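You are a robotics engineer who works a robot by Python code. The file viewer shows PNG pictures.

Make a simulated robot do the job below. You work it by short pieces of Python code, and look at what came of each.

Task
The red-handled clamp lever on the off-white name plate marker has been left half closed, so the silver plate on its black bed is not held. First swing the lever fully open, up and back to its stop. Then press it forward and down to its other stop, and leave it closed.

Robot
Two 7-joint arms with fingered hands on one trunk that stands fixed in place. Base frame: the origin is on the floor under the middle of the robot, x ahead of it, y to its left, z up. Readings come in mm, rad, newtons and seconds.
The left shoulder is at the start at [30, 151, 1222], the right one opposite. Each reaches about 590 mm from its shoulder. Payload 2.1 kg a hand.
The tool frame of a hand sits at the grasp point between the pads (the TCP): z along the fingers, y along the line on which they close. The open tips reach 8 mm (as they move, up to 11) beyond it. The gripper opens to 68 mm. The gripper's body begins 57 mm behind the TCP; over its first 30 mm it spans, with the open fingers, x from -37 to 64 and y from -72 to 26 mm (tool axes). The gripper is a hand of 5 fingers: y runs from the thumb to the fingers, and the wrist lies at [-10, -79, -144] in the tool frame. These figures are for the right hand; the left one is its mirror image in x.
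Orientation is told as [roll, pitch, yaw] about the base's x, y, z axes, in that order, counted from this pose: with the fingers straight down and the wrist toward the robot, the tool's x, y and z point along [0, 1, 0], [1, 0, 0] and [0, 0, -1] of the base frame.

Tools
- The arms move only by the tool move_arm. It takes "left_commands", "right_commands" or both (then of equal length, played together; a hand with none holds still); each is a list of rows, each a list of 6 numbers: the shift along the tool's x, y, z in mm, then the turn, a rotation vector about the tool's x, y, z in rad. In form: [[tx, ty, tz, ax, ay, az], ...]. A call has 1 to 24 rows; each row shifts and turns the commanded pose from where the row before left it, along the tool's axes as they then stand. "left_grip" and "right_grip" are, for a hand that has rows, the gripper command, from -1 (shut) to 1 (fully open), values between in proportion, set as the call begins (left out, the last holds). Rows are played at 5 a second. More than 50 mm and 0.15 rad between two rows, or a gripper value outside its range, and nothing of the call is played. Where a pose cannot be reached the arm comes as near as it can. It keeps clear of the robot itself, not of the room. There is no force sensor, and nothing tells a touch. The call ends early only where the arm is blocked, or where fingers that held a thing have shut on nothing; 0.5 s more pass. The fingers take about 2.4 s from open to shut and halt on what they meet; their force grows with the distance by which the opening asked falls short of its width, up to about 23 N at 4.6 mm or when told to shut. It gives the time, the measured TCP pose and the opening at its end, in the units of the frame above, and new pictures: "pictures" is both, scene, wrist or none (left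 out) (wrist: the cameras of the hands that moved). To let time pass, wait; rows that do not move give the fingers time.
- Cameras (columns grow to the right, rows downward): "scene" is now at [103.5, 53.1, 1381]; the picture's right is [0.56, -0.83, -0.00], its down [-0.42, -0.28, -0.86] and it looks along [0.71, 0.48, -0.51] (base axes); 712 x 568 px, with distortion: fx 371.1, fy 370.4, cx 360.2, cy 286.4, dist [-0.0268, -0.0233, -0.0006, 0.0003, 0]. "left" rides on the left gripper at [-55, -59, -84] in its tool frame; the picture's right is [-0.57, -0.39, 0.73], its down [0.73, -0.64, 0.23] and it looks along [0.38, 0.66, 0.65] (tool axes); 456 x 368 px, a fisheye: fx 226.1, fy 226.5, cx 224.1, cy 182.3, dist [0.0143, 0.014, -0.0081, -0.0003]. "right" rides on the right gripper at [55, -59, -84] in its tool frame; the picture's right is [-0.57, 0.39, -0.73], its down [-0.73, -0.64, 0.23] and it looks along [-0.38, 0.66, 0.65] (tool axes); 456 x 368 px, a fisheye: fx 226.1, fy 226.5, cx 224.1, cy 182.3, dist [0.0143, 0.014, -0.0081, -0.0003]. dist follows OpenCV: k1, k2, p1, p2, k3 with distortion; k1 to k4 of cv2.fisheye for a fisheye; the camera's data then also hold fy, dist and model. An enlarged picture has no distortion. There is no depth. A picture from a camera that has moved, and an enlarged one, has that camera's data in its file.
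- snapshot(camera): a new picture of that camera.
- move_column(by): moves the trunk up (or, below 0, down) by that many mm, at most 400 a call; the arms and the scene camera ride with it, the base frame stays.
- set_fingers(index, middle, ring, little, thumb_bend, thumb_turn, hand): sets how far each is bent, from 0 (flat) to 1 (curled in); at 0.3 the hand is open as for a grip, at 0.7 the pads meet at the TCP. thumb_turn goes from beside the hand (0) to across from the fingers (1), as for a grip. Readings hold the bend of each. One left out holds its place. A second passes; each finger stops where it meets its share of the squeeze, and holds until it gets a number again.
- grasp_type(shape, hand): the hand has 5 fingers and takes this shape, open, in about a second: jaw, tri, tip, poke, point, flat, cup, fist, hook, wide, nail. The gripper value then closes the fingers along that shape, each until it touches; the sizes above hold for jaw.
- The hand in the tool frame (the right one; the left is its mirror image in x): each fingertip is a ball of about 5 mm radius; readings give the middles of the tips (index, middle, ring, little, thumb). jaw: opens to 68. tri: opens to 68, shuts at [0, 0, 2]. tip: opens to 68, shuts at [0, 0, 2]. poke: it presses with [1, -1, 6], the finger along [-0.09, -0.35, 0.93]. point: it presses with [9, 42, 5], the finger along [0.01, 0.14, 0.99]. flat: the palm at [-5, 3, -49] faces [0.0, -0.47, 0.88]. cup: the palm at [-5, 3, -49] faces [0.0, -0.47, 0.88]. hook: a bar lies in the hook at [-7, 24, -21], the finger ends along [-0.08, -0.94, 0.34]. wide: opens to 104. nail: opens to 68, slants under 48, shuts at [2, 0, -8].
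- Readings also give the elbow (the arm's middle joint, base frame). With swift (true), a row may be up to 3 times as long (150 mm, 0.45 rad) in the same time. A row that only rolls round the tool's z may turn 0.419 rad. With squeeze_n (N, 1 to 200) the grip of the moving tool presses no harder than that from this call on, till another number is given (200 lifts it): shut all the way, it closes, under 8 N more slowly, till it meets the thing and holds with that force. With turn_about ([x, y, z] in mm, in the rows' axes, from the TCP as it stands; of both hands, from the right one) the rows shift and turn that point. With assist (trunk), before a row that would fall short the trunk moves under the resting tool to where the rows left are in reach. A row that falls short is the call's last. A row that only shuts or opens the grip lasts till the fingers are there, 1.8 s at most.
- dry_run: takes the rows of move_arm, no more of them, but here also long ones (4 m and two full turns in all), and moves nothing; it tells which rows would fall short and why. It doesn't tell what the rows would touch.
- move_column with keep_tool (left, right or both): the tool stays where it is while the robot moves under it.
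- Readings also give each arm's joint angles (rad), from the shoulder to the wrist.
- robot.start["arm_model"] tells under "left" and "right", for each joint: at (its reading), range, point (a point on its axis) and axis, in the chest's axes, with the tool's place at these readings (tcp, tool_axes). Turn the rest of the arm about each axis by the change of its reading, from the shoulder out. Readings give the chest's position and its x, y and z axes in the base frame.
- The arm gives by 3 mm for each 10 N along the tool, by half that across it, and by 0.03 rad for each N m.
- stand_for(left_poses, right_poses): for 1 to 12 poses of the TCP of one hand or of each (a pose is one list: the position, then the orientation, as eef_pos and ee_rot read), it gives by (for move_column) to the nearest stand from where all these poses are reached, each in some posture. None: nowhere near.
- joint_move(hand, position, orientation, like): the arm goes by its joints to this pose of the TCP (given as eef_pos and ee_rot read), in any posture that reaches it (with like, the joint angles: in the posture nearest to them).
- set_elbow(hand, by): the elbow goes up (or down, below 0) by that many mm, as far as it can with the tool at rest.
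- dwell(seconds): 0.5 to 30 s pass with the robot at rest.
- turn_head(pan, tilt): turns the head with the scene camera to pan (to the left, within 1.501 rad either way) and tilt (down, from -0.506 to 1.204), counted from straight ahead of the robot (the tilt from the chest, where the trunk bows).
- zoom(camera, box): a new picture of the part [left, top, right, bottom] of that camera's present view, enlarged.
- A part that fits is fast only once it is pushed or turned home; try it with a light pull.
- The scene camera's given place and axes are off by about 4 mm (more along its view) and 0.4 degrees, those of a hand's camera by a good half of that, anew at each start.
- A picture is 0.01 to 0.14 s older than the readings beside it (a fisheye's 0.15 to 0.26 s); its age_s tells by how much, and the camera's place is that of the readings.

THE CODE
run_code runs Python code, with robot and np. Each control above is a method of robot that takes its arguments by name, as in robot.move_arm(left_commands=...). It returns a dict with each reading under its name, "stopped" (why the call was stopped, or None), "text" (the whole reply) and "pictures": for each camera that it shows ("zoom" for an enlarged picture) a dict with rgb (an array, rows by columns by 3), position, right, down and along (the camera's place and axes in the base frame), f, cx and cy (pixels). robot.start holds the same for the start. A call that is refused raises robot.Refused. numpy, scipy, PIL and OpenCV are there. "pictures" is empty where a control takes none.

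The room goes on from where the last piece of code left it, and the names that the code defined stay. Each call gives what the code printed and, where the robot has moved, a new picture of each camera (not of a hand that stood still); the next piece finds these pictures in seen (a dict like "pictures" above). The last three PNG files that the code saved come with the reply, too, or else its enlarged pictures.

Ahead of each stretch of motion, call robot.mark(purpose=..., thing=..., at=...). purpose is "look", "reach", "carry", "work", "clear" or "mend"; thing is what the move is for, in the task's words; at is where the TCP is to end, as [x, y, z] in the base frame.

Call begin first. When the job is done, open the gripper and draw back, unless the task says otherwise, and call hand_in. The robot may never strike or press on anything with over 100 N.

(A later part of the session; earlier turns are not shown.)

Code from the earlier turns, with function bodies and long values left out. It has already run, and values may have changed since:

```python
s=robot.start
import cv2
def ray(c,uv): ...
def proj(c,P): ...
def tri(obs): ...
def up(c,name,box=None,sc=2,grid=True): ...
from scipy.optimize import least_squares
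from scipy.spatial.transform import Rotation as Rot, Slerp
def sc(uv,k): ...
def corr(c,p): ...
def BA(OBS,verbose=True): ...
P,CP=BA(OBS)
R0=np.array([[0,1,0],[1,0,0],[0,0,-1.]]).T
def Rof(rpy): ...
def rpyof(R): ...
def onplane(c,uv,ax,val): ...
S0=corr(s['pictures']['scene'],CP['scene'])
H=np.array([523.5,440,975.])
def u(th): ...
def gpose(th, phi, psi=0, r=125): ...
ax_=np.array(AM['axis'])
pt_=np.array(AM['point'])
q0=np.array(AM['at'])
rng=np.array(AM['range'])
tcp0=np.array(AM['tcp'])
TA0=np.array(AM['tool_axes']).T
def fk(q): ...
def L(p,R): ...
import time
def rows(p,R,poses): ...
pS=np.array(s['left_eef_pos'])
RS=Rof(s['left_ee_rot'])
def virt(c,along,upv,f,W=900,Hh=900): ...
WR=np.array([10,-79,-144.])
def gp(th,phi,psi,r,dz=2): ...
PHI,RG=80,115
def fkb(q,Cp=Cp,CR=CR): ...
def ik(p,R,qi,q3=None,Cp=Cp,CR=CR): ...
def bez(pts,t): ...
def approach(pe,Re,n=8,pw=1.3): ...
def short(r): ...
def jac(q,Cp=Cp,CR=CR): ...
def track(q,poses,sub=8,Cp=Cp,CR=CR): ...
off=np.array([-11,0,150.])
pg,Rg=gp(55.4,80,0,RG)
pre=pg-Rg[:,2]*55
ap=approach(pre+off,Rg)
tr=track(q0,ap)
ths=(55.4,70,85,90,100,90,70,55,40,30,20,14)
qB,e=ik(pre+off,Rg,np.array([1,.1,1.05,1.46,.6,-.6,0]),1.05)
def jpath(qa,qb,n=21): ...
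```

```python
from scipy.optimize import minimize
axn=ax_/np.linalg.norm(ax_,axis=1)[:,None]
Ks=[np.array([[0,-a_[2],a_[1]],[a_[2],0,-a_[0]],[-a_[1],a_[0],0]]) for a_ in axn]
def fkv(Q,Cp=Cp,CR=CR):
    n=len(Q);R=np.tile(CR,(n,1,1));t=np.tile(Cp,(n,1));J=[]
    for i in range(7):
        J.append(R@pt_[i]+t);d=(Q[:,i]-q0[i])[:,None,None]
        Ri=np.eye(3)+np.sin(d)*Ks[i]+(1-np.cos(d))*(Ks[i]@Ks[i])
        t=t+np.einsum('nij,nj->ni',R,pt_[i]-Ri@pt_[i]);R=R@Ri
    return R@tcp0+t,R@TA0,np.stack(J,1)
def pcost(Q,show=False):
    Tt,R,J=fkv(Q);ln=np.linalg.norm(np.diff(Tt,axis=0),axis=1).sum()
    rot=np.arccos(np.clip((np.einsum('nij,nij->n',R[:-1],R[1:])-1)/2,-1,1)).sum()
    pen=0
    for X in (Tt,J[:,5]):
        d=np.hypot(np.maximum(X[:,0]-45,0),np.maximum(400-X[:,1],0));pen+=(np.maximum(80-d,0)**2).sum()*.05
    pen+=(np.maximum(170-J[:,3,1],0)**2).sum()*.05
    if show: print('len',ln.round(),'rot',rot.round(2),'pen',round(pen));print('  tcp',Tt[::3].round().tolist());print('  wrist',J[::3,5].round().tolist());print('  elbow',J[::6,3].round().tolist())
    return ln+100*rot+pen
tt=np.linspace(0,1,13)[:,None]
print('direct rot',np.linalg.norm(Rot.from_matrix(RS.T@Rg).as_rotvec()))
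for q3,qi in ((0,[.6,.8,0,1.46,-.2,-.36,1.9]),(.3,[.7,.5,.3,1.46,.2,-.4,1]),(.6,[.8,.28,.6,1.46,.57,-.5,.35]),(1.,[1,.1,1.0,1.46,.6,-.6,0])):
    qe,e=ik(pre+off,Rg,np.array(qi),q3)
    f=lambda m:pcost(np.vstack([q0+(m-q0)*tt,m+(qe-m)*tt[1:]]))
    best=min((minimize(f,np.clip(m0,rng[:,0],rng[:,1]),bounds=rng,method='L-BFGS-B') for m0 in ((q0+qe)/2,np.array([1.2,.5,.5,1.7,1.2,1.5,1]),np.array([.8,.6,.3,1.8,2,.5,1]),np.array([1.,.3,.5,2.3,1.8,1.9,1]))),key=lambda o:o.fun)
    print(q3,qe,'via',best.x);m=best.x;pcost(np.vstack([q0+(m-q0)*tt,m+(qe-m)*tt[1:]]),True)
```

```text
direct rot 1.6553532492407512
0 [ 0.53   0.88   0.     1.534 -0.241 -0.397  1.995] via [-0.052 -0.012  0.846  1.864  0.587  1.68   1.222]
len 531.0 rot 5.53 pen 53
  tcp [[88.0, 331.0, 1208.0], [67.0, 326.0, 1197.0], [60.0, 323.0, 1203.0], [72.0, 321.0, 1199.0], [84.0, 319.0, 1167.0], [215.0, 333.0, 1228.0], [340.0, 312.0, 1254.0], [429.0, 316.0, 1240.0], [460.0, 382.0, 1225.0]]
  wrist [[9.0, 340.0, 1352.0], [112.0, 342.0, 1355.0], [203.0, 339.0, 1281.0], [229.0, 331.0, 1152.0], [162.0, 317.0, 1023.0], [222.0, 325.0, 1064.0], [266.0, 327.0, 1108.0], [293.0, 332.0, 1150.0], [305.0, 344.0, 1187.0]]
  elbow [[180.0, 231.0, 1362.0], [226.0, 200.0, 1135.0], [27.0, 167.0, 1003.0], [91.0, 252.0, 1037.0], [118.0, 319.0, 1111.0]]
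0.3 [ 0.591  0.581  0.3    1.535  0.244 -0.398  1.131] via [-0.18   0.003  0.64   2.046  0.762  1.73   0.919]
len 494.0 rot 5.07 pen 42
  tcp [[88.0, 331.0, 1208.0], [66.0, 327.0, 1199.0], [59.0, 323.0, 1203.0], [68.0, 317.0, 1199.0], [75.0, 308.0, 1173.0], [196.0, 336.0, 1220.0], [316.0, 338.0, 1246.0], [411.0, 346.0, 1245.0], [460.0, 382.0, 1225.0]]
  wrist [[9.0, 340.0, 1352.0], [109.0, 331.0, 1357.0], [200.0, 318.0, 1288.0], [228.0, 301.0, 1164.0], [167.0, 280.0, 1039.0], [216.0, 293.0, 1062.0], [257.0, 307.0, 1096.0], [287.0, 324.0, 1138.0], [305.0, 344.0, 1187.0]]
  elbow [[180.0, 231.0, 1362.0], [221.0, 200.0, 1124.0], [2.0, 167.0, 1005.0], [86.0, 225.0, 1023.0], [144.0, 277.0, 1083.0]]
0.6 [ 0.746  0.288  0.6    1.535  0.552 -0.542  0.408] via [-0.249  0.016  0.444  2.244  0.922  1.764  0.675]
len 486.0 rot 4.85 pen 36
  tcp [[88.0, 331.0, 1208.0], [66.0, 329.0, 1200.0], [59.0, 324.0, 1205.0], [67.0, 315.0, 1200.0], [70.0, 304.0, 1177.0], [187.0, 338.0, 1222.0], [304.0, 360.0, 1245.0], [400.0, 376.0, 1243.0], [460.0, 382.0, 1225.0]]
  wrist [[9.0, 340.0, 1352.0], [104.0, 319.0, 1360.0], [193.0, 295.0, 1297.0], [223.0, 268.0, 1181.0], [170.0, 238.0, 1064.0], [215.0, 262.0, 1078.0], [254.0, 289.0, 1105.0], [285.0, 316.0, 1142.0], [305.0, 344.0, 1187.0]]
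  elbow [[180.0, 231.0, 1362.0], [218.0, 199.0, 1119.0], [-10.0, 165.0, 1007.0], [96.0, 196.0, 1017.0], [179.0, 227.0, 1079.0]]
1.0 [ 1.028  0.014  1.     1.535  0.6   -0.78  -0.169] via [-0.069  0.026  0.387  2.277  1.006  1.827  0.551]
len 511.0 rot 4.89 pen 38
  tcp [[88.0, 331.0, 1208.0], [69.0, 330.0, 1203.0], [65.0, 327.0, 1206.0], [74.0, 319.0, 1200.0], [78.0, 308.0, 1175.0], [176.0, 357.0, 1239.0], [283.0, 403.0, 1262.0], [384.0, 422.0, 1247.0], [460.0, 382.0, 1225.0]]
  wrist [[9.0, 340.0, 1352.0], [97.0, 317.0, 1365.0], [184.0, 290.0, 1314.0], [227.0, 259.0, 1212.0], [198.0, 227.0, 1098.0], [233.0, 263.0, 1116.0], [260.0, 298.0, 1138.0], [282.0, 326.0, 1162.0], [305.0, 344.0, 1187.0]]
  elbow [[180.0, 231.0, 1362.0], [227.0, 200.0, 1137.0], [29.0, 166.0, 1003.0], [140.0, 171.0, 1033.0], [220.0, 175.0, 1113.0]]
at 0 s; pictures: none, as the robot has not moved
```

```python
def fkvj(Q,Cp=Cp,CR=CR):
    n=len(Q);R=np.tile(CR,(n,1,1));t=np.tile(Cp,(n,1));J=[];A=[]
    for i in range(7):
        J.append(R@pt_[i]+t);A.append(R@axn[i]);d=(Q[:,i]-q0[i])[:,None,None]
        Ri=np.eye(3)+np.sin(d)*Ks[i]+(1-np.cos(d))*(Ks[i]@Ks[i])
        t=t+np.einsum('nij,nj->ni',R,pt_[i]-Ri@pt_[i]);R=R@Ri
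    p=R@tcp0+t;J=np.stack(J,1);A=np.stack(A,1)
    Jm=np.concatenate([np.cross(A,p[:,None]-J)/200,A],2).transpose(0,2,1)
    N=np.stack([(-1)**i*np.linalg.det(np.delete(Jm,i,2)) for i in range(7)],1);N/=np.linalg.norm(N,axis=1)[:,None]
    return p,R@TA0,J,N
def optpath(pg,Rg,qe,N=18,wrot=130):
    t_=np.linspace(0,1,N+1)[1:,None];X0=q0+(qe-q0)*t_;X0[:,5]=q0[5]+(qe[5]-q0[5])*t_[:,0]**2
    lo=np.tile(rng[:,0]+.0,N);hi=np.tile(rng[:,1]-.0,N)
    def res(x):
        Q=np.vstack([q0,x.reshape(N,7)]);p,R,J,_=fkvj(Q);Nn=fkvj((Q[1:]+Q[:-1])/2)[3]
        dq=np.diff(Q,axis=0);dp=np.diff(p,axis=0);dr=Rot.from_matrix(R[1:]@R[:-1].transpose(0,2,1)).as_rotvec()
        r=[dp.ravel(),wrot*dr.ravel(),40*dq.ravel(),1500*(dq*Nn).sum(1),20*(p[-1]-pg),3000*Rot.from_matrix(R[-1]@Rg.T).as_rotvec(),
           5*(p[-4]-(pg-Rg[:,2]*55)),.5*np.maximum(165-J[:,3,1],0),1000*np.maximum(Q[-1,5]+.2,0)[None],1000*np.maximum(Q[-1,4]-1.2,0)[None],np.diff(dp,axis=0).ravel()*2,np.diff(dr,axis=0).ravel()*200]
        for X in (p,J[:,5]): r.append(2*np.maximum(80-np.hypot(np.maximum(X[:,0]-45,0),np.maximum(400-X[:,1],0)),0))
        return np.concatenate(r)
    o=least_squares(res,np.clip(X0.ravel(),lo+1e-3,hi-1e-3),bounds=(lo,hi),max_nfev=60)
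    return np.vstack([q0,o.x.reshape(N,7)])
t0=time.time();QP={}
for phi,psi in ((80,0),(85,8)):
    pg,Rg=gp(55.4,phi,psi,RG)
    qe,e=ik(pg+off,Rg,np.array([1.1,.1,.9,1.15,.7,-.5,-.3]),.9)
    Q=optpath(pg+off,Rg,qe);QP[phi,psi]=Q;print(phi,psi,time.time()-t0);pcost(Q,True)
    p,R,J,_=fkvj(Q)
    for i in range(0,len(Q)):
        h=R[i]@[0,.599,.801];print(Q[i],p[i].round(),J[i,3].round(),np.degrees([np.arctan2(h[1],h[0]),np.arcsin(h[2])]).round())
```

```text
80 0 3.064495325088501
len 435.0 rot 4.67 pen 101
  tcp [[88.0, 331.0, 1208.0], [167.0, 352.0, 1220.0], [243.0, 373.0, 1226.0], [316.0, 383.0, 1228.0], [390.0, 385.0, 1228.0], [460.0, 382.0, 1225.0], [514.0, 374.0, 1219.0]]
  wrist [[9.0, 340.0, 1352.0], [202.0, 323.0, 1378.0], [353.0, 294.0, 1319.0], [416.0, 253.0, 1217.0], [407.0, 248.0, 1138.0], [374.0, 285.0, 1124.0], [359.0, 336.0, 1181.0]]
  elbow [[180.0, 231.0, 1362.0], [250.0, 154.0, 1213.0], [222.0, 165.0, 1116.0], [198.0, 236.0, 1109.0]]
[2.293 0.281 0.96  2.234 1.148 2.009 0.521] [  88.  331. 1208.] [ 180.  231. 1362.] [  0. -53.]
[2.059 0.101 0.97  2.184 1.21  1.962 0.656] [ 115.  336. 1212.] [ 218.  194. 1328.] [ 11. -67.]
[ 1.887 -0.008  0.967  2.054  1.231  1.925  0.789] [ 141.  343. 1217.] [ 237.  170. 1295.] [ 41. -78.]
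[ 1.759 -0.064  0.959  1.879  1.218  1.895  0.897] [ 167.  352. 1220.] [ 245.  158. 1268.] [109. -78.]
[ 1.659 -0.084  0.945  1.684  1.182  1.87   0.979] [ 193.  360. 1223.] [ 249.  153. 1247.] [134. -67.]
[ 1.575 -0.085  0.924  1.485  1.131  1.847  1.035] [ 218.  367. 1225.] [ 250.  153. 1229.] [140. -55.]
[ 1.499 -0.075  0.893  1.296  1.071  1.82   1.066] [ 243.  373. 1226.] [ 250.  154. 1213.] [139. -42.]
[ 1.427 -0.062  0.854  1.13   1.006  1.782  1.072] [ 267.  378. 1227.] [ 249.  156. 1198.] [136. -29.]
[ 1.353 -0.049  0.807  0.999  0.938  1.725  1.052] [ 292.  381. 1228.] [ 247.  158. 1183.] [132. -17.]
[ 1.275 -0.038  0.754  0.914  0.869  1.643  1.008] [ 316.  383. 1228.] [ 243.  160. 1167.] [126.  -5.]
[ 1.19  -0.029  0.698  0.881  0.804  1.529  0.946] [ 341.  384. 1228.] [ 238.  161. 1150.] [119.   6.]
[ 1.101 -0.019  0.644  0.894  0.747  1.381  0.872] [ 366.  385. 1228.] [ 231.  162. 1133.] [110.  16.]
[ 1.013 -0.001  0.596  0.94   0.7    1.202  0.793] [ 390.  385. 1228.] [ 222.  165. 1116.] [100.  25.]
[0.934 0.029 0.554 1.004 0.665 0.995 0.716] [ 414.  384. 1227.] [ 213.  170. 1102.] [87. 31.]
[0.87  0.071 0.522 1.073 0.641 0.765 0.641] [ 438.  384. 1226.] [ 205.  179. 1092.] [73. 34.]
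[0.828 0.124 0.5   1.136 0.624 0.515 0.57 ] [ 460.  382. 1225.] [ 198.  190. 1086.] [58. 34.]
[0.813 0.184 0.487 1.188 0.606 0.245 0.505] [ 479.  380. 1223.] [ 194.  203. 1085.] [44. 30.]
[ 0.836  0.256  0.47   1.203  0.575 -0.029  0.457] [ 497.  377. 1221.] [ 195.  217. 1092.] [32. 24.]
[ 0.903  0.354  0.404  1.155  0.547 -0.281  0.436] [ 514.  374. 1219.] [ 198.  236. 1109.] [23. 15.]
85 8 5.2704479694366455
len 433.0 rot 4.66 pen 106
  tcp [[88.0, 331.0, 1208.0], [167.0, 347.0, 1220.0], [241.0, 365.0, 1227.0], [314.0, 373.0, 1230.0], [390.0, 376.0, 1231.0], [460.0, 375.0, 1228.0], [514.0, 375.0, 1219.0]]
  wrist [[9.0, 340.0, 1352.0], [207.0, 326.0, 1378.0], [359.0, 295.0, 1318.0], [423.0, 250.0, 1218.0], [415.0, 239.0, 1144.0], [381.0, 264.0, 1135.0], [364.0, 314.0, 1191.0]]
  elbow [[180.0, 231.0, 1362.0], [250.0, 156.0, 1218.0], [229.0, 160.0, 1128.0], [226.0, 180.0, 1126.0]]
[2.293 0.281 0.96  2.234 1.148 2.009 0.521] [  88.  331. 1208.] [ 180.  231. 1362.] [  0. -53.]
[2.058 0.1   0.975 2.176 1.195 1.967 0.654] [ 115.  334. 1212.] [ 219.  194. 1327.] [  8. -68.]
[ 1.889 -0.008  0.977  2.037  1.202  1.94   0.781] [ 141.  340. 1216.] [ 237.  170. 1295.] [ 36. -81.]
[ 1.766 -0.062  0.974  1.853  1.177  1.922  0.882] [ 167.  347. 1220.] [ 245.  158. 1270.] [123. -80.]
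[ 1.672 -0.082  0.967  1.648  1.132  1.911  0.955] [ 192.  354. 1223.] [ 249.  154. 1249.] [145. -68.]
[ 1.593 -0.081  0.952  1.441  1.075  1.902  1.002] [ 217.  360. 1225.] [ 250.  154. 1232.] [148. -55.]
[ 1.524 -0.071  0.927  1.243  1.009  1.888  1.022] [ 241.  365. 1227.] [ 250.  156. 1218.] [146. -42.]
[ 1.458 -0.058  0.894  1.067  0.938  1.862  1.015] [ 265.  369. 1228.] [ 249.  158. 1204.] [142. -29.]
[ 1.392 -0.045  0.852  0.926  0.864  1.817  0.983] [ 290.  372. 1229.] [ 248.  160. 1190.] [137. -17.]
[ 1.322 -0.037  0.804  0.831  0.79   1.744  0.927] [ 314.  373. 1230.] [ 245.  161. 1176.] [131.  -5.]
[ 1.246 -0.033  0.753  0.791  0.719  1.637  0.852] [ 339.  375. 1230.] [ 241.  161. 1161.] [124.   6.]
[ 1.163 -0.032  0.702  0.806  0.656  1.492  0.765] [ 364.  376. 1231.] [ 236.  160. 1144.] [115.  16.]
[ 1.079 -0.031  0.658  0.866  0.605  1.306  0.67 ] [ 390.  376. 1231.] [ 229.  160. 1128.] [105.  24.]
[ 0.999 -0.027  0.623  0.958  0.57   1.083  0.571] [ 414.  376. 1230.] [ 221.  160. 1113.] [92. 30.]
[ 0.935 -0.018  0.605  1.063  0.55   0.827  0.467] [ 438.  375. 1230.] [ 214.  161. 1101.] [78. 32.]
[ 0.899 -0.004  0.612  1.161  0.54   0.542  0.355] [ 460.  375. 1228.] [ 209.  164. 1095.] [64. 31.]
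[0.904 0.007 0.655 1.238 0.522 0.233 0.233] [ 479.  374. 1226.] [ 209.  168. 1095.] [51. 27.]
[ 0.969  0.014  0.737  1.267  0.445 -0.084  0.125] [ 497.  375. 1223.] [ 216.  171. 1106.] [40. 21.]
[ 1.076  0.05   0.798  1.225  0.291 -0.368  0.079] [ 514.  375. 1219.] [ 226.  180. 1126.] [31. 12.]
at 0 s; pictures: none, as the robot has not moved
```

```python
def chest(by):
    t=0.046+(-by)*0.00022
    return np.array([14.4+(-by)*0.075,2,1222.8+by]),Rot.from_euler('y',t).as_matrix()
def ikfast(p,R,q,q3,Cp,CR):
    q=np.array(q,float);q[2]=q3;idx=[0,1,3,4,5,6]
    for it in range(60):
        pc,Rc,J=jac(q,Cp,CR);e=np.r_[p-pc,200*Rot.from_matrix(R@Rc.T).as_rotvec()]
        if np.linalg.norm(e)<.1: break
        Jr=J[:,idx];d=np.linalg.solve(Jr.T@Jr+30*np.eye(6),Jr.T@e);q[idx]+=d*min(1,.4/np.abs(d).max())
    if q[5]<0: q[4]+=np.pi;q[5]*=-1;q[6]+=np.pi
    q[4]%=2*np.pi;q[6]=(q[6]+np.pi)%(2*np.pi)-np.pi
    return q,np.linalg.norm(e)
for by in (-170,):
  C_=chest(by)
  for q3 in (1.8,2.4):
    for th_,phis in ((100,(70,75,80,85,90)),(90,(60,65,70,75,80,85)),(55,(50,60,70,80)),(18,(45,50,55,60,65,70))):
      print('by',by,'q3',q3,'th',th_)
      for psi in (-10,0,10,20):
        o=[]
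        for phi in phis:
            q,e=ikfast(*gp(th_,phi,psi,RG),[1.8,.2,q3,1,2.4,.8,2],q3,*C_)
            o.append(f'{phi}: '+('  --------   ' if e>1 else f'{q[4]:.2f} {q[5]:.2f} {q[6]:.1f}'))
        print('   psi',psi,' | '.join(o))
```

```text
by -170 q3 1.8 th 100
   psi -10 70:   --------    | 75: 3.15 0.53 3.1 | 80: 3.15 0.49 3.1 | 85: 3.17 0.40 3.1 | 90: 3.20 0.30 3.0
   psi 0 70:   --------    | 75: 2.66 0.53 -2.9 | 80: 2.66 0.49 -2.9 | 85: 2.63 0.42 -2.9 | 90: 2.54 0.32 -2.8
   psi 10 70:   --------    | 75:   --------    | 80: 2.06 0.50 -2.4 | 85: 2.04 0.45 -2.4 | 90: 1.90 0.38 -2.3
   psi 20 70:   --------    | 75:   --------    | 80:   --------    | 85:   --------    | 90:   --------   
by -170 q3 1.8 th 90
   psi -10 60:   --------    | 65:   --------    | 70: 3.24 0.70 2.9 | 75: 3.28 0.67 2.8 | 80: 3.33 0.60 2.8 | 85: 3.41 0.52 2.7
   psi 0 60:   --------    | 65: 2.79 0.63 -3.1 | 70: 2.85 0.70 3.1 | 75: 2.89 0.65 3.0 | 80: 2.93 0.57 3.0 | 85: 2.97 0.48 3.0
   psi 10 60:   --------    | 65:   --------    | 70: 2.43 0.67 -2.9 | 75: 2.46 0.62 -3.0 | 80: 2.48 0.54 -3.0 | 85: 2.47 0.45 -3.0
   psi 20 60:   --------    | 65:   --------    | 70:   --------    | 75: 1.93 0.62 -2.5 | 80: 1.94 0.55 -2.6 | 85: 1.89 0.47 -2.5
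by -170 q3 1.8 th 55
   psi -10 50: 3.04 1.02 2.4 | 60: 3.23 1.11 2.3 | 70: 3.45 1.06 2.2 | 80: 3.70 0.96 2.1
   psi 0 50: 2.81 1.07 2.5 | 60: 3.02 1.04 2.4 | 70: 3.25 0.96 2.2 | 80: 3.52 0.85 2.1
   psi 10 50: 2.58 1.00 2.6 | 60: 2.80 0.92 2.4 | 70: 3.05 0.82 2.3 | 80: 3.34 0.70 2.1
   psi 20 50: 2.31 0.89 2.8 | 60: 2.53 0.78 2.6 | 70: 2.79 0.65 2.4 | 80: 3.13 0.51 2.2
by -170 q3 1.8 th 18
   psi -10 45: 2.88 1.27 1.8 | 50: 3.02 1.28 1.7 | 55: 3.15 1.30 1.7 | 60: 3.29 1.30 1.6 | 65: 3.42 1.30 1.6 | 70: 3.56 1.29 1.5
   psi 0 45: 2.84 1.16 1.8 | 50: 2.98 1.17 1.7 | 55: 3.13 1.18 1.7 | 60: 3.27 1.18 1.6 | 65: 3.41 1.18 1.6 | 70: 3.55 1.17 1.5
   psi 10 45: 2.79 1.00 1.8 | 50: 2.94 1.00 1.7 | 55: 3.10 1.00 1.7 | 60: 3.25 1.00 1.6 | 65: 3.41 1.00 1.5 | 70: 3.57 1.01 1.4
   psi 20 45: 2.71 0.79 1.9 | 50: 2.89 0.79 1.8 | 55: 3.06 0.78 1.7 | 60: 3.25 0.78 1.6 | 65: 3.43 0.79 1.5 | 70: 3.61 0.80 1.4
by -170 q3 2.4 th 100
   psi -10 70:   --------    | 75: 2.77 0.50 2.8 | 80: 2.92 0.46 2.6 | 85: 3.10 0.40 2.4 | 90: 3.34 0.34 2.2
   psi 0 70:   --------    | 75: 2.21 0.43 -3.1 | 80: 2.37 0.37 3.0 | 85: 2.54 0.28 2.8 | 90: 2.79 0.19 2.6
   psi 10 70:   --------    | 75:   --------    | 80: 1.45 0.39 -2.4 | 85: 1.47 0.28 -2.5 | 90: 1.25 0.18 -2.3
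   psi 20 70:   --------    | 75:   --------    | 80:   --------    | 85:   --------    | 90:   --------   
by -170 q3 2.4 th 90
   psi -10 60:   --------    | 65:   --------    | 70: 2.80 0.68 2.6 | 75: 2.93 0.66 2.4 | 80: 3.08 0.62 2.3 | 85: 3.25 0.58 2.1
   psi 0 60:   --------    | 65: 2.24 0.58 3.1 | 70: 2.43 0.59 2.8 | 75: 2.59 0.54 2.6 | 80: 2.77 0.48 2.4 | 85: 2.99 0.42 2.2
   psi 10 60:   --------    | 65:   --------    | 70: 1.91 0.51 -3.1 | 75: 2.07 0.43 3.0 | 80: 2.24 0.34 2.8 | 85: 2.48 0.25 2.6
   psi 20 60:   --------    | 65:   --------    | 70:   --------    | 75: 1.28 0.47 -2.6 | 80: 1.30 0.34 -2.6 | 85: 1.22 0.23 -2.5
by -170 q3 2.4 th 55
   psi -10 50: 2.45 0.98 2.3 | 60: 2.71 1.06 2.0 | 70: 2.99 1.08 1.8 | 80: 3.28 1.09 1.6
   psi 0 50: 2.27 0.92 2.2 | 60: 2.60 0.92 1.9 | 70: 2.92 0.94 1.7 | 80: 3.25 0.95 1.6
   psi 10 50: 2.09 0.77 2.3 | 60: 2.48 0.73 2.0 | 70: 2.88 0.74 1.7 | 80: 3.26 0.77 1.5
   psi 20 50: 1.81 0.62 2.6 | 60: 2.30 0.52 2.1 | 70: 2.83 0.51 1.7 | 80: 3.32 0.55 1.3
by -170 q3 2.4 th 18
   psi -10 45: 2.34 1.10 1.5 | 50: 2.48 1.15 1.4 | 55: 2.62 1.20 1.3 | 60: 2.75 1.25 1.2 | 65: 2.88 1.30 1.2 | 70: 3.01 1.34 1.2
   psi 0 45: 2.42 0.96 1.4 | 50: 2.57 1.02 1.3 | 55: 2.72 1.08 1.2 | 60: 2.86 1.14 1.1 | 65: 2.99 1.20 1.1 | 70: 3.11 1.26 1.1
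   psi 10 45: 2.52 0.79 1.3 | 50: 2.70 0.85 1.2 | 55: 2.86 0.93 1.1 | 60: 3.00 1.00 1.0 | 65: 3.13 1.06 1.0 | 70: 3.26 1.13 0.9
   psi 20 45: 2.64 0.59 1.3 | 50: 2.85 0.66 1.1 | 55: 3.03 0.74 1.0 | 60: 3.18 0.82 0.9 | 65: 3.32 0.89 0.9 | 70: 3.44 0.97 0.8
at 0 s; pictures: none, as the robot has not moved
```

```python
HA=np.array([0,.599,.801])
RH=Rot.from_euler('y',-np.arctan2(.801,.599)).as_matrix()@R0   # hand axis along +x, palm down
def Raer(az,el,ro): return Rot.from_euler('ZYX',np.radians([az,-el,ro])).as_matrix()@RH
def aer(R): a_=np.degrees(Rot.from_matrix(R@RH.T).as_euler('ZYX'));return np.array([a_[0],-a_[1],a_[2]])
from scipy.interpolate import CubicSpline
pg,Rg=gp(55.4,82,0,RG);print(aer(RS),aer(Rg))
def curve(v1,v2,pg,Rg,n=14,off=off):
    cs=CubicSpline([0,.45,.75,1],[aer(RS),v1,v2,aer(Rg)],bc_type='natural')
    out=[]
    for t in np.linspace(0,1,n+1)[1:]:
        sft=1-(1-t)**1.5
        out.append((pS+(pg+off-Rg[:,2]*25-pS)*sft,Raer(*cs(t))))
    return out+[(pg+off,Rg)]
for v1,v2 in (([55,-30,-20],[55,20,-40]),([65,-30,-10],[60,25,-40]),([75,-30,0],[65,25,-30])):
    cv_=curve(v1,v2,pg,Rg);print(v1,v2)
    for (q,e),(p,R) in zip(track(q0,cv_),cv_): print(q,round(e,1),p.round(),aer(R).round(),fkb(q)[2][3].round())
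```

```text
[  0.346 -53.496   0.289] [ 24.339  15.871 -58.844]
[55, -30, -20] [55, 20, -40]
[2.126 0.148 1.022 2.264 1.38  2.004 0.929] 0.2 [ 132.  337. 1209.] [ 11. -53.  -3.] [ 209.  205. 1338.]
[1.993 0.019 1.049 2.263 1.573 1.95  1.344] 0.2 [ 173.  342. 1210.] [ 21. -53.  -5.] [ 228.  177. 1315.]
[ 1.889 -0.103  1.066  2.234  1.721  1.838  1.741] 0.2 [ 212.  346. 1211.] [ 31. -51.  -8.] [ 238.  150. 1294.]
[ 1.798 -0.213  1.075  2.194  1.833  1.688  2.1  ] 0.2 [ 249.  350. 1213.] [ 40. -47. -12.] [ 243.  127. 1274.]
[ 1.704 -0.313  1.074  2.155  1.925  1.506  2.416] 0.2 [ 284.  354. 1214.] [ 47. -42. -15.] [ 243.  105. 1254.]
[ 1.586 -0.401  1.06   2.123  2.018  1.285  2.694] 1.2 [ 317.  358. 1215.] [ 54. -33. -19.] [ 240.   86. 1229.]
[ 1.323 -0.401  0.907  2.089  2.155  1.117  3.002] 4.7 [ 349.  362. 1216.] [ 58. -21. -23.] [ 235.   84. 1177.]
[ 1.321 -0.401  1.068  2.038  2.255  0.654  3.002] 67.6 [ 378.  365. 1217.] [ 60.  -8. -27.] [ 235.   86. 1173.]
[ 1.223 -0.401  1.112  1.908  2.548  0.312  3.002] 59.9 [ 404.  368. 1218.] [ 60.   6. -32.] [ 229.   87. 1153.]
[ 1.058 -0.389  1.     1.726  2.862  0.119  3.002] 3.8 [ 429.  371. 1219.] [ 57.  16. -37.] [ 216.   88. 1123.]
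[ 0.938 -0.22   0.854  1.589  2.862  0.06   3.002] 68.1 [ 450.  373. 1220.] [ 52.  22. -43.] [ 210.  122. 1099.]
[ 0.879 -0.063  0.741  1.522  2.862  0.145  3.002] 131.3 [ 468.  375. 1221.] [ 44.  23. -48.] [ 205.  154. 1089.]
[0.88  0.05  0.716 1.55  2.862 0.408 3.002] 187.3 [ 482.  376. 1221.] [ 35.  20. -53.] [ 205.  178. 1091.]
[ 1.059 -0.028  0.996  1.618  2.862  0.804  3.002] 194.7 [ 490.  377. 1221.] [ 24.  16. -59.] [ 224.  166. 1119.]
[1.057 0.062 0.878 1.421 2.862 0.65  3.002] 201.2 [ 514.  374. 1220.] [ 24.  16. -59.] [ 223.  184. 1121.]
[65, -30, -10] [60, 25, -40]
[2.105 0.135 1.008 2.277 1.387 2.    0.92 ] 0.0 [ 132.  337. 1209.] [ 13. -54.   1.] [ 212.  202. 1335.]
[ 1.952 -0.008  1.02   2.276  1.577  1.934  1.34 ] 0.2 [ 173.  342. 1210.] [ 26. -54.   0.] [ 232.  171. 1307.]
[ 1.83  -0.134  1.018  2.233  1.708  1.813  1.75 ] 0.2 [ 212.  346. 1211.] [ 38. -52.  -0.] [ 242.  143. 1282.]
[ 1.723 -0.238  1.005  2.169  1.79   1.66   2.129] 0.2 [ 249.  350. 1213.] [ 48. -49.  -2.] [ 245.  120. 1259.]
[ 1.615 -0.326  0.979  2.104  1.84   1.48   2.48 ] 0.2 [ 284.  354. 1214.] [ 57. -43.  -4.] [ 244.  101. 1237.]
[ 1.484 -0.401  0.937  2.047  1.872  1.262  2.811] 0.3 [ 317.  358. 1215.] [ 64. -34.  -8.] [ 240.   84. 1210.]
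[ 1.344 -0.401  0.913  1.999  1.878  0.967  3.002] 39.4 [ 349.  362. 1216.] [ 68. -20. -14.] [ 236.   84. 1181.]
[ 1.665 -0.401  1.507  2.048  1.992  0.183  3.002] 155.9 [ 378.  365. 1217.] [ 69.  -5. -21.] [ 241.   89. 1235.]
[ 1.342 -0.401  1.288  1.845  2.398  0.006  3.002] 98.6 [ 404.  368. 1218.] [ 67.  10. -29.] [ 235.   88. 1173.]
[ 1.077 -0.401  1.044  1.628  2.815 -0.117  3.002] 0.9 [ 429.  371. 1219.] [ 63.  21. -36.] [ 217.   86. 1126.]
[ 0.936 -0.215  0.86   1.496  2.862 -0.141  3.002] 64.2 [ 450.  373. 1220.] [ 56.  27. -43.] [ 210.  123. 1099.]
[ 0.868 -0.053  0.725  1.449  2.862 -0.019  3.002] 133.2 [ 468.  375. 1221.] [ 47.  27. -49.] [ 204.  156. 1088.]
[0.853 0.072 0.676 1.515 2.862 0.311 3.002] 194.6 [ 482.  376. 1221.] [ 36.  22. -54.] [ 201.  182. 1087.]
[ 1.059 -0.028  0.996  1.618  2.862  0.804  3.002] 194.7 [ 490.  377. 1221.] [ 24.  16. -59.] [ 224.  166. 1119.]
[1.057 0.062 0.878 1.421 2.862 0.65  3.002] 201.2 [ 514.  374. 1220.] [ 24.  16. -59.] [ 223.  184. 1121.]
[75, -30, 0] [65, 25, -30]
[2.09  0.126 0.995 2.293 1.398 1.995 0.925] 0.0 [ 132.  337. 1209.] [ 16. -54.   2.] [ 214.  199. 1332.]
[ 1.918 -0.03   0.994  2.296  1.588  1.915  1.363] 0.0 [ 173.  342. 1210.] [ 31. -54.   4.] [ 235.  166. 1301.]
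[ 1.776 -0.163  0.976  2.243  1.703  1.782  1.794] 0.2 [ 212.  346. 1211.] [ 45. -52.   5.] [ 244.  136. 1272.]
[ 1.654 -0.261  0.944  2.153  1.751  1.627  2.197] 0.2 [ 249.  350. 1213.] [ 57. -49.   5.] [ 246.  114. 1246.]
[ 1.538 -0.328  0.897  2.048  1.752  1.462  2.572] 0.2 [ 284.  354. 1214.] [ 66. -43.   4.] [ 244.   99. 1222.]
[ 1.409 -0.372  0.834  1.943  1.72   1.282  2.931] 0.0 [ 317.  358. 1215.] [ 74. -34.   1.] [ 240.   89. 1196.]
[ 1.301 -0.401  0.82   1.851  1.623  1.019  3.002] 57.1 [ 349.  362. 1216.] [ 77. -20.  -4.] [ 234.   83. 1175.]
[ 1.103 -0.363  0.68   1.764  1.568  0.851  3.002] 133.8 [ 378.  365. 1217.] [ 78.  -5. -10.] [ 223.   88. 1137.]
[ 0.905 -0.167  0.454  1.672  1.57   0.808  3.002] 215.2 [ 404.  368. 1218.] [ 75.  10. -18.] [ 210.  125. 1098.]
[0.804 0.016 0.298 1.592 1.57  0.752 3.002] 292.9 [ 429.  371. 1219.] [ 69.  21. -26.] [ 199.  162. 1081.]
[0.784 0.049 0.335 1.566 1.573 0.541 3.002] 344.4 [ 450.  373. 1220.] [ 60.  27. -34.] [ 195.  170. 1078.]
[ 0.914 -0.104  0.774  1.421  2.862 -0.074  3.002] 90.9 [ 468.  375. 1221.] [ 50.  27. -42.] [ 210.  146. 1095.]
[0.861 0.059 0.67  1.488 2.862 0.257 3.002] 176.3 [ 482.  376. 1221.] [ 37.  22. -51.] [ 202.  179. 1088.]
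[ 1.059 -0.028  0.996  1.618  2.862  0.804  3.002] 194.7 [ 490.  377. 1221.] [ 24.  16. -59.] [ 224.  166. 1119.]
[1.057 0.062 0.878 1.421 2.862 0.65  3.002] 201.2 [ 514.  374. 1220.] [ 24.  16. -59.] [ 223.  184. 1121.]
at 0 s; pictures: none, as the robot has not moved
```

```python
el_=np.array(s['left_elbow'])
for uv in [(213,170),(200,80),(178,215),(150,360)]:
    o,d=ray(S0,uv);print('elbow edge dist',np.linalg.norm(np.cross(el_-o,d)).round())
pR=np.array(s['right_eef_pos']);RR=Rof(s['right_ee_rot'])
r=robot.dry_run(right_commands=rows(pR,RR,[(pR+np.array([-4.3,9,2])*k,RR) for k in range(1,14)]));print(r['text'].split('\n')[0])
CT=np.array([-11,55,-19.]);FD=np.array([0,.8,.6])
def fpose(th,side,R,r=125,gap=0,back=0,CT=None,FD=None):
    CT=globals()['CT'] if CT is None else CT;FD=globals()['FD'] if FD is None else FD
    f=R@FD;n=np.cross(u(th),f);n/=np.linalg.norm(n)   # toward the open side
    c=H+r*u(th)+side*n*(14.5+gap)-f*back
    return c-R@CT,R
RHpts=np.array([pR+RR@x for x in ([55,-59,-84],[0,-39,1],[5,-40,-50],[-10,-79,-144],[30,-55,-88])])
def segd(a,b,X):
    t=np.clip((X-a)@(b-a)/((b-a)@(b-a)),0,1);return np.linalg.norm(X-a-t[:,None]*(b-a),axis=1).min()
def plan(az,el,ro,bul):
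    R=Raer(az,el,ro);pe,_=fpose(55.4,-1,R,gap=10,back=30)
    sl=Slerp([0,1],Rot.from_matrix([RS,R]))
    ps=[(bez([pS,pS+[110,-10,-10],(pS+pe)/2+bul+[60,0,-20],pe],t),sl(t**1.5).as_matrix()) for t in np.linspace(0,1,9)[1:]]
    ps+=[fpose(55.4,-1,R,gap=8)]+[fpose(t,-1,R) for t in (70,85,95)]+[fpose(90,-1,R,gap=4,back=35),fpose(90,1,R,gap=6,back=35),fpose(90,1,R,gap=6)]+[fpose(t,1,R) for t in (80,60,40,25,15)]+[fpose(20,1,R,gap=50,back=40)]
    return ps
for az,el,ro,bul in ((26,-27,0,[0,0,0]),(26,-27,0,[0,70,-30]),(30,-32,0,[0,70,-30])):
    ps=plan(az,el,ro,np.array(bul));print(az,el,ro,bul,robot.dry_run(left_commands=rows(pS,RS,ps))['text'].split('\n')[0])
    for (q,e),(p,R) in zip(track(q0,ps),ps):
        J=fkb(q)[2];print('  ',q,round(e,1),p.round(),J[3].round(),round(min(segd(J[1],J[3],RHpts),segd(J[3],J[5],RHpts))))
```

```text
elbow edge dist 49.0
elbow edge dist 43.0
elbow edge dist 50.0
elbow edge dist 103.0
right hand would fall short: row 8, 9, 10, 11, 12, 13 (row 8: the arm would meet the other arm; short by 10.0 mm and 0.0 rad; the last pose is in reach with the trunk moved by 300.0 mm; with assist the robot looks for a place from which the rows are in reach)
26 -27 0 [0, 0, 0] left hand would fall short: row 19, 20, 21 (row 19: joint 5 at its end (1 is at the shoulder); short by 15.0 mm and 0.0 rad; another posture of the arm reaches the last pose; with assist the robot looks for a place from which the rows are in reach)
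   [2.165 0.145 1.084 2.28  1.329 2.007 0.704] 0.1 [ 133.  330. 1199.] [ 205.  205. 1344.] 100
   [2.051 0.016 1.211 2.317 1.555 1.976 0.895] 0.1 [ 177.  328. 1185.] [ 224.  178. 1323.] 71
   [ 1.956 -0.111  1.36   2.321  1.815  1.881  1.092] 0.1 [ 223.  327. 1164.] [ 236.  151. 1301.] 53
   [ 1.872 -0.22   1.517  2.278  2.079  1.726  1.269] 0.2 [ 270.  328. 1140.] [ 241.  128. 1279.] 58
   [ 1.788 -0.299  1.658  2.175  2.323  1.524  1.413] 0.2 [ 318.  328. 1113.] [ 244.  111. 1258.] 58
   [ 1.698 -0.341  1.763  2.009  2.533  1.283  1.522] 0.0 [ 366.  329. 1084.] [ 244.  101. 1235.] 50
   [ 1.601 -0.342  1.828  1.777  2.713  1.008  1.591] 0.0 [ 414.  329. 1056.] [ 244.  101. 1213.] 60
   [ 1.488 -0.297  1.845  1.464  2.862  0.699  1.624] 4.5 [ 462.  329. 1029.] [ 244.  110. 1188.] 84
   [ 1.475 -0.161  1.854  1.194  2.81   0.568  1.679] 0.2 [ 488.  343. 1024.] [ 247.  140. 1185.] 107
   [ 1.534 -0.033  1.858  1.11   2.683  0.603  1.731] 0.1 [ 487.  376. 1046.] [ 248.  168. 1198.] 125
   [1.548 0.12  1.861 0.935 2.575 0.588 1.8  ] 0.1 [ 488.  408. 1057.] [ 243.  201. 1201.] 153
   [1.532 0.253 1.865 0.746 2.488 0.55  1.883] 0.2 [ 488.  430. 1059.] [ 234.  229. 1198.] 173
   [ 1.594 -0.01   1.845  1.269  2.678  0.767  1.667] 0.1 [ 459.  400. 1065.] [ 249.  173. 1211.] 125
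   [1.579 0.123 1.834 1.201 2.674 0.833 1.649] 0.1 [ 442.  435. 1065.] [ 244.  202. 1208.] 152
   [1.521 0.312 1.851 0.749 2.532 0.61  1.84 ] 0.0 [ 473.  450. 1059.] [ 229.  241. 1197.] 180
   [1.55  0.157 1.85  0.959 2.597 0.647 1.769] 0.0 [ 476.  423. 1059.] [ 241.  209. 1202.] 160
   [ 1.544 -0.041  1.856  1.179  2.705  0.659  1.696] 0.1 [ 477.  381. 1049.] [ 249.  166. 1200.] 122
   [ 1.483 -0.175  1.862  1.259  2.833  0.613  1.645] 0.1 [ 480.  345. 1025.] [ 247.  137. 1186.] 104
   [ 1.337 -0.245  1.737  1.238  2.862  0.57   1.74 ] 15.4 [ 482.  325. 1000.] [ 239.  122. 1159.] 115
   [ 1.088 -0.251  1.39   1.185  2.862  0.546  2.098] 20.6 [483. 315. 980.] [ 221.  121. 1117.] 151
   [ 1.15  -0.38   1.323  1.619  2.858  0.88   2.131] 0.2 [ 448.  319. 1044.] [ 223.   93. 1133.] 127
26 -27 0 [0, 70, -30] left hand would fall short: row 19, 20, 21 (row 19: joint 5 at its end (1 is at the shoulder); short by 15.0 mm and 0.0 rad; another posture of the arm reaches the last pose; with assist the robot looks for a place from which the rows are in reach)
   [2.163 0.157 1.092 2.27  1.34  2.007 0.705] 0.1 [ 133.  333. 1198.] [ 205.  207. 1343.] 103
   [2.055 0.056 1.241 2.281 1.582 1.96  0.892] 0.1 [ 177.  338. 1180.] [ 223.  187. 1322.] 80
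   [ 1.967 -0.03   1.413  2.251  1.847  1.848  1.071] 0.2 [ 223.  346. 1157.] [ 235.  169. 1302.] 68
   [ 1.888 -0.094  1.584  2.174  2.101  1.686  1.22 ] 0.2 [ 270.  354. 1129.] [ 242.  156. 1281.] 70
   [ 1.808 -0.143  1.73   2.052  2.331  1.487  1.339] 0.2 [ 318.  359. 1100.] [ 247.  145. 1261.] 82
   [ 1.724 -0.186  1.841  1.892  2.532  1.255  1.431] 0.2 [ 366.  358. 1072.] [ 249.  134. 1239.] 81
   [ 1.639 -0.23   1.912  1.697  2.711  0.988  1.492] 0.0 [ 414.  349. 1047.] [ 249.  124. 1219.] 76
   [ 1.544 -0.28   1.927  1.464  2.862  0.684  1.532] 6.2 [ 462.  329. 1029.] [ 246.  113. 1198.] 79
   [ 1.516 -0.147  1.928  1.194  2.815  0.553  1.596] 0.2 [ 488.  343. 1024.] [ 248.  142. 1192.] 105
   [ 1.577 -0.019  1.936  1.11   2.674  0.581  1.652] 0.1 [ 487.  376. 1046.] [ 249.  170. 1205.] 124
   [1.588 0.134 1.943 0.935 2.548 0.564 1.731] 0.1 [ 488.  408. 1057.] [ 243.  203. 1208.] 153
   [1.567 0.264 1.95  0.746 2.445 0.526 1.825] 0.2 [ 488.  430. 1059.] [ 234.  231. 1203.] 170
   [1.646 0.006 1.923 1.269 2.659 0.741 1.591] 0.1 [ 459.  400. 1065.] [ 249.  176. 1220.] 125
   [1.63  0.139 1.909 1.201 2.643 0.807 1.58 ] 0.1 [ 442.  435. 1065.] [ 243.  205. 1217.] 147
   [1.556 0.323 1.932 0.749 2.485 0.588 1.786] 0.0 [ 473.  450. 1059.] [ 229.  243. 1202.] 178
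   [1.591 0.17  1.93  0.959 2.565 0.623 1.703] 0.0 [ 476.  423. 1059.] [ 241.  211. 1209.] 157
   [ 1.59  -0.026  1.934  1.179  2.694  0.636  1.618] 0.1 [ 477.  381. 1049.] [ 249.  169. 1208.] 122
   [ 1.528 -0.16   1.937  1.259  2.837  0.598  1.561] 0.1 [ 480.  345. 1025.] [ 248.  139. 1194.] 101
   [ 1.358 -0.241  1.773  1.239  2.862  0.565  1.699] 16.4 [ 482.  325. 1000.] [ 240.  123. 1162.] 112
   [ 1.094 -0.252  1.401  1.186  2.862  0.545  2.086] 20.9 [483. 315. 980.] [ 221.  121. 1118.] 150
   [ 1.156 -0.382  1.331  1.619  2.857  0.878  2.124] 0.2 [ 448.  319. 1044.] [ 223.   92. 1134.] 126
30 -32 0 [0, 70, -30] every row is in reach
   [2.16  0.155 1.09  2.27  1.339 2.007 0.709] 0.1 [ 133.  332. 1198.] [ 206.  207. 1342.] 102
   [2.046 0.049 1.233 2.281 1.579 1.959 0.907] 0.1 [ 177.  337. 1181.] [ 224.  185. 1321.] 78
   [ 1.953 -0.044  1.395  2.249  1.837  1.845  1.103] 0.2 [ 223.  345. 1158.] [ 236.  166. 1299.] 66
   [ 1.87  -0.119  1.553  2.171  2.079  1.676  1.277] 0.2 [ 270.  352. 1131.] [ 243.  150. 1278.] 69
   [ 1.787 -0.179  1.684  2.049  2.288  1.467  1.427] 0.2 [ 318.  356. 1103.] [ 247.  137. 1257.] 82
   [ 1.705 -0.232  1.778  1.889  2.455  1.221  1.56 ] 0.2 [ 366.  354. 1076.] [ 248.  125. 1237.] 72
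   [ 1.63  -0.28   1.838  1.693  2.575  0.936  1.684] 0.2 [ 414.  344. 1052.] [ 247.  114. 1219.] 67
   [ 1.571 -0.319  1.882  1.453  2.633  0.599  1.811] 0.0 [ 461.  323. 1035.] [ 245.  105. 1205.] 68
   [ 1.557 -0.17   1.921  1.181  2.519  0.475  1.891] 0.0 [ 486.  339. 1028.] [ 249.  138. 1201.] 96
   [ 1.615 -0.041  1.926  1.092  2.384  0.512  1.942] 0.1 [ 485.  372. 1050.] [ 250.  166. 1214.] 117
   [1.624 0.114 1.93  0.913 2.244 0.508 2.04 ] 0.2 [ 487.  404. 1061.] [ 245.  199. 1215.] 146
   [1.596 0.247 1.923 0.716 2.118 0.491 2.175] 0.0 [ 487.  426. 1063.] [ 236.  227. 1210.] 165
   [ 1.693 -0.023  1.912  1.249  2.416  0.651  1.825] 0.2 [ 460.  394. 1072.] [ 249.  170. 1231.] 117
   [1.682 0.091 1.892 1.223 2.439 0.734 1.77 ] 0.0 [ 440.  428. 1072.] [ 246.  195. 1229.] 134
   [1.602 0.279 1.914 0.784 2.234 0.56  2.036] 0.1 [ 469.  445. 1062.] [ 234.  234. 1211.] 168
   [1.633 0.137 1.919 0.967 2.31  0.57  1.954] 0.0 [ 473.  418. 1063.] [ 244.  204. 1218.] 147
   [ 1.631 -0.053  1.925  1.173  2.439  0.563  1.868] 0.1 [ 475.  377. 1053.] [ 250.  163. 1217.] 113
   [ 1.57  -0.184  1.93   1.248  2.567  0.513  1.825] 0.1 [ 478.  341. 1029.] [ 249.  134. 1204.] 92
   [ 1.49  -0.239  1.922  1.227  2.672  0.455  1.802] 0.1 [ 480.  320. 1003.] [ 245.  122. 1187.] 93
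   [ 1.422 -0.251  1.906  1.175  2.745  0.408  1.789] 0.0 [482. 310. 984.] [ 242.  120. 1172.] 102
   [ 1.641 -0.384  1.902  1.568  2.607  0.631  1.791] 0.0 [ 453.  313. 1051.] [ 242.   91. 1220.] 50
at 0 s; pictures: scene
```

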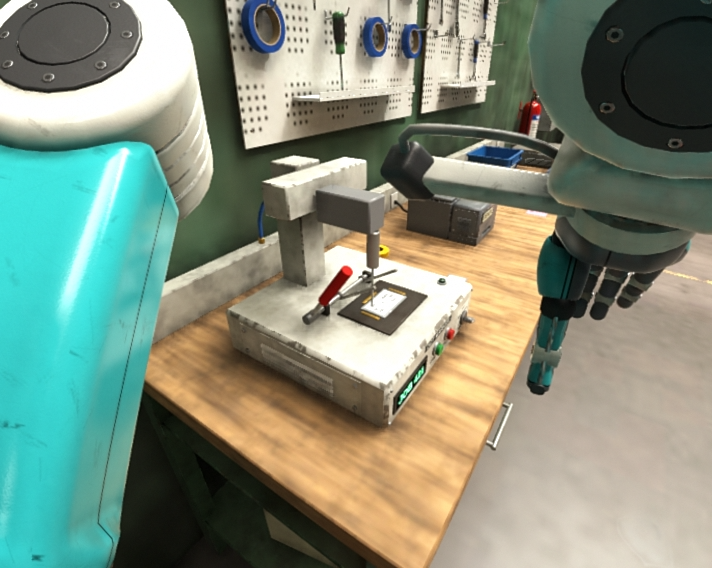

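```python
def Rth(th): return Raer(np.interp(th,[20,55,90],[14,17,27]),np.interp(th,[20,55,90],[-34,-30,-26]),0)
def appr(pe,R,n,c1=[90,5,-70],c2=[-170,35,10]):
    sl=Slerp([0,1],Rot.from_matrix([RS,R]))
    ts=np.linspace(0,1,n+1)[1:] if np.isscalar(n) else n
    return [(bez([pS,pS+c1,pe+c2,pe],t),sl(t**1.5).as_matrix()) for t in ts]
def plan2():
    F=lambda t,sd,**k:fpose(t,sd,Rth(t),**k)
    ps=appr(*F(55.4,-1,gap=9,back=25),8)
    ps+=[F(55.4,-1,gap=5)]+[F(t,-1) for t in (70,85,98)]+[F(90,-1,gap=4,back=35),F(90,1,gap=6,back=35),F(90,1,gap=6)]+[F(t,1) for t in (80,60,40,25,13)]
    p,R=F(20,1);ps+=[(p+[-20,5,35],R),(p+[-110,40,50],R)]
    return ps
ps=plan2();print(robot.dry_run(left_commands=rows(pS,RS,ps))['text'].split('\n')[0])
for (q,e),(p,R) in zip(track(q0,ps),ps):
    J=fkb(q)[2];print('  ',q,round(e,1),p.round(),J[3].round(),J[5].round(),[round(min(segd(J[1],J[3],X[None]),segd(J[3],J[5],X[None]))) for X in RHpts[:3]])
```

```text
every row is in reach
   [2.158 0.211 1.147 2.304 1.358 1.969 0.618] 0.1 [ 125.  336. 1180.] [ 204.  219. 1339.] [  44.  344. 1323.] [114, 187, 170]
   [2.06  0.139 1.341 2.335 1.594 1.907 0.729] 0.1 [ 162.  341. 1151.] [ 220.  206. 1319.] [  76.  346. 1292.] [99, 167, 151]
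   [1.987 0.069 1.539 2.315 1.845 1.811 0.851] 0.1 [ 202.  347. 1123.] [ 231.  191. 1302.] [ 109.  348. 1260.] [88, 147, 134]
   [1.929 0.009 1.722 2.241 2.082 1.681 0.97 ] 0.1 [ 244.  352. 1097.] [ 239.  178. 1286.] [ 146.  349. 1228.] [84, 130, 120]
   [ 1.874 -0.04   1.873  2.117  2.29   1.521  1.079] 0.2 [ 291.  355. 1073.] [ 244.  166. 1271.] [ 185.  347. 1198.] [85, 115, 111]
   [ 1.816 -0.079  1.985  1.944  2.464  1.33   1.179] 0.2 [ 342.  355. 1053.] [ 247.  157. 1256.] [ 229.  341. 1172.] [92, 103, 107]
   [ 1.755 -0.105  2.058  1.716  2.602  1.1    1.268] 0.2 [ 398.  350. 1039.] [ 249.  150. 1241.] [ 277.  329. 1149.] [102, 96, 108]
   [ 1.684 -0.102  2.099  1.406  2.704  0.816  1.35 ] 0.0 [ 458.  340. 1031.] [ 250.  150. 1225.] [ 332.  312. 1132.] [117, 99, 118]
   [ 1.642 -0.004  2.107  1.169  2.63   0.695  1.429] 0.1 [ 481.  351. 1028.] [ 249.  172. 1215.] [ 354.  322. 1129.] [133, 122, 141]
   [1.67  0.071 2.095 1.085 2.575 0.626 1.498] 0.1 [ 485.  379. 1047.] [ 247.  188. 1222.] [ 357.  340. 1144.] [136, 136, 151]
   [1.656 0.171 2.096 0.934 2.525 0.524 1.573] 0.1 [ 488.  408. 1057.] [ 242.  210. 1218.] [ 362.  359. 1150.] [149, 156, 169]
   [1.607 0.325 2.12  0.686 2.37  0.442 1.724] 0.0 [ 489.  436. 1059.] [ 230.  241. 1207.] [ 364.  383. 1150.] [174, 185, 197]
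   [1.724 0.032 2.063 1.277 2.682 0.675 1.426] 0.0 [ 460.  399. 1064.] [ 248.  180. 1234.] [ 335.  346. 1156.] [122, 127, 138]
   [1.711 0.16  2.046 1.22  2.642 0.744 1.427] 0.1 [ 443.  434. 1064.] [ 243.  208. 1231.] [ 317.  381. 1156.] [140, 153, 162]
   [1.618 0.332 2.089 0.779 2.461 0.53  1.635] 0.0 [ 473.  450. 1058.] [ 230.  243. 1210.] [ 347.  397. 1150.] [173, 186, 198]
   [1.663 0.231 2.082 0.93  2.488 0.601 1.575] 0.0 [ 476.  425. 1059.] [ 238.  222. 1220.] [ 349.  379. 1154.] [156, 167, 179]
   [1.687 0.117 2.09  1.082 2.503 0.703 1.506] 0.0 [ 477.  387. 1051.] [ 245.  198. 1225.] [ 350.  355. 1151.] [138, 145, 157]
   [1.66  0.018 2.117 1.158 2.547 0.712 1.46 ] 0.0 [ 479.  352. 1029.] [ 249.  177. 1219.] [ 354.  327. 1133.] [132, 126, 142]
   [ 1.607 -0.022  2.141  1.147  2.586  0.687  1.437] 0.0 [ 479.  332. 1004.] [ 249.  167. 1207.] [ 358.  311. 1113.] [138, 121, 143]
   [ 1.539 -0.033  2.155  1.098  2.651  0.652  1.404] 0.0 [480. 321. 981.] [ 248.  165. 1192.] [ 359.  301. 1091.] [149, 125, 151]
   [ 1.714 -0.086  2.115  1.369  2.549  0.81   1.413] 0.1 [ 460.  332. 1030.] [ 250.  154. 1231.] [ 339.  312. 1140.] [113, 101, 117]
   [ 1.786 -0.031  2.045  1.799  2.57   1.222  1.2  ] 0.0 [ 370.  367. 1045.] [ 248.  167. 1248.] [ 249.  347. 1155.] [104, 112, 119]
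at 0 s; pictures: scene
```

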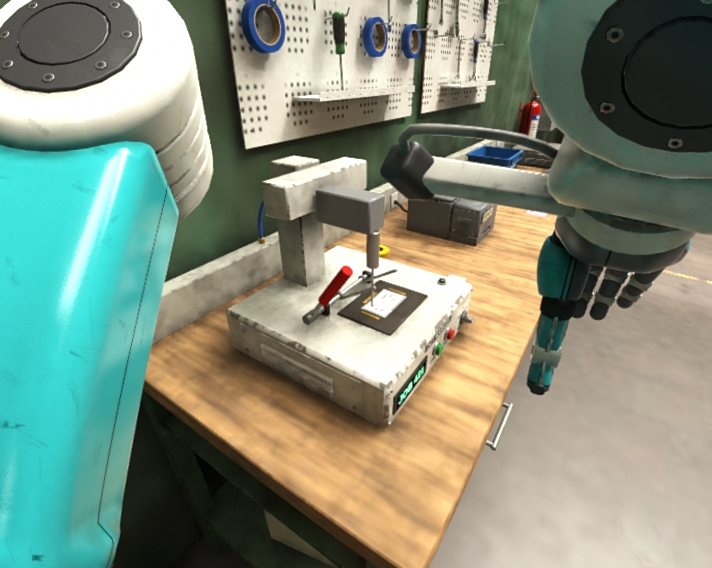

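```python
pe,Re=fpose(55.4,-1,Rth(55.4),gap=5)
robot.mark(purpose='reach',thing='red-handled clamp lever',at=[float(round(x)) for x in pe])
r=robot.set_fingers(index=0.05,middle=0.95,ring=0.95,little=0.95,thumb_bend=0.55,hand='left')
print(r['text'])
```

```text
time: 2.1
left_eef_pos: [88.3, 330.7, 1207.0]
left_ee_rot: [0.001, 0.005, 0.002]
left_grip_width: 65.4
left_shape: fingers
left_bend: [0.05, 0.94, 0.92, 0.85, 0.33, 0.99]
left_fingertips: [[-6.8, 59.3, -10.3], [6.0, -8.8, -32.7], [15.4, -12.3, -30.0], [22.5, -12.9, -23.7], [-3.3, -20.5, 1.7]]
left_joint angles: [2.297, 0.279, 0.953, 2.238, 1.136, 2.009, 0.515]
left_elbow: [179.8, 231.7, 1362.7]
right_eef_pos: [295.8, 54.8, 1249.7]
right_ee_rot: [-0.001, 0.004, 0.0]
right_grip_width: 68.1
right_shape: jaw
right_bend: [0.3, 0.3, 0.3, 0.3, 0.3, 0.97]
right_fingertips: [[3.8, 38.7, 2.2], [-7.0, 39.4, 2.9], [-18.5, 39.7, 0.1], [-27.7, 37.4, -12.7], [0.8, -39.0, 1.5]]
right_joint angles: [2.171, 0.126, -1.347, 1.686, -1.635, 1.792, -1.599]
right_elbow: [213.9, -153.8, 1345.5]
trunk travel left (down, up): [-462.0, 442.0]
chest position: [14.4, 2.0, 1222.8]
chest axes: [[0.9989, -0.0001, -0.046], [0.0, 1.0, -0.0015], [0.046, 0.0015, 0.9989]]
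head pan, tilt: [0.593, 0.532]
at 2 s; pictures: scene
```

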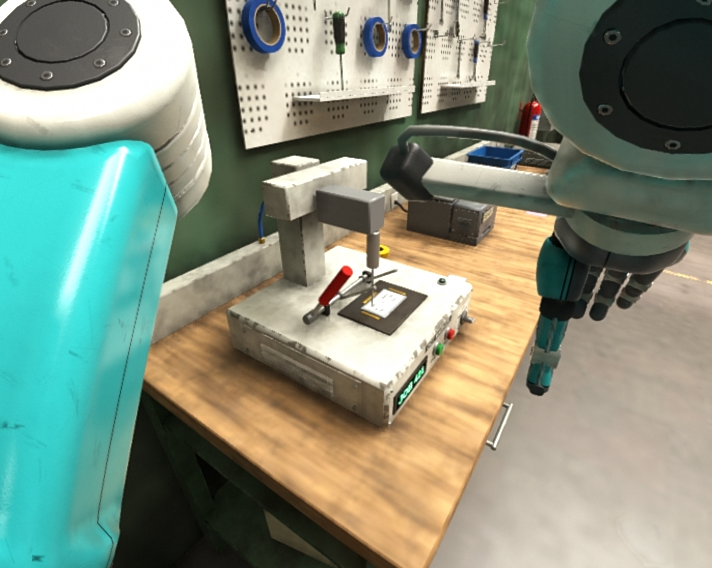

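```python
last=r
sn=robot.snapshot(camera='left')['pictures']['left']
zz=robot.zoom(camera='left',box=[140,110,290,260])['pictures']['zoom']
def cur(r): return np.array(r['left_eef_pos']),Rof(r['left_ee_rot'])
p,R=cur(r)
im=np.ascontiguousarray(zz['rgb']).copy();zc=corr(zz,CP['left'])
tip=np.array(r['left_fingertips'][0])
for k in range(0,60,10):
    x,y=proj(zc,p+R@(tip-k*FD))[0];cv2.circle(im,(int(x),int(y)),2,(255,255,0),-1)
    x,y=proj(zz,p+R@(tip-k*FD))[0];cv2.circle(im,(int(x),int(y)),2,(255,0,255),-1)
up(dict(rgb=im),'a.png',sc=2);up(sn,'b.png',sc=2)
```

```text
at 2 s; pictures: a.png, b.png
```

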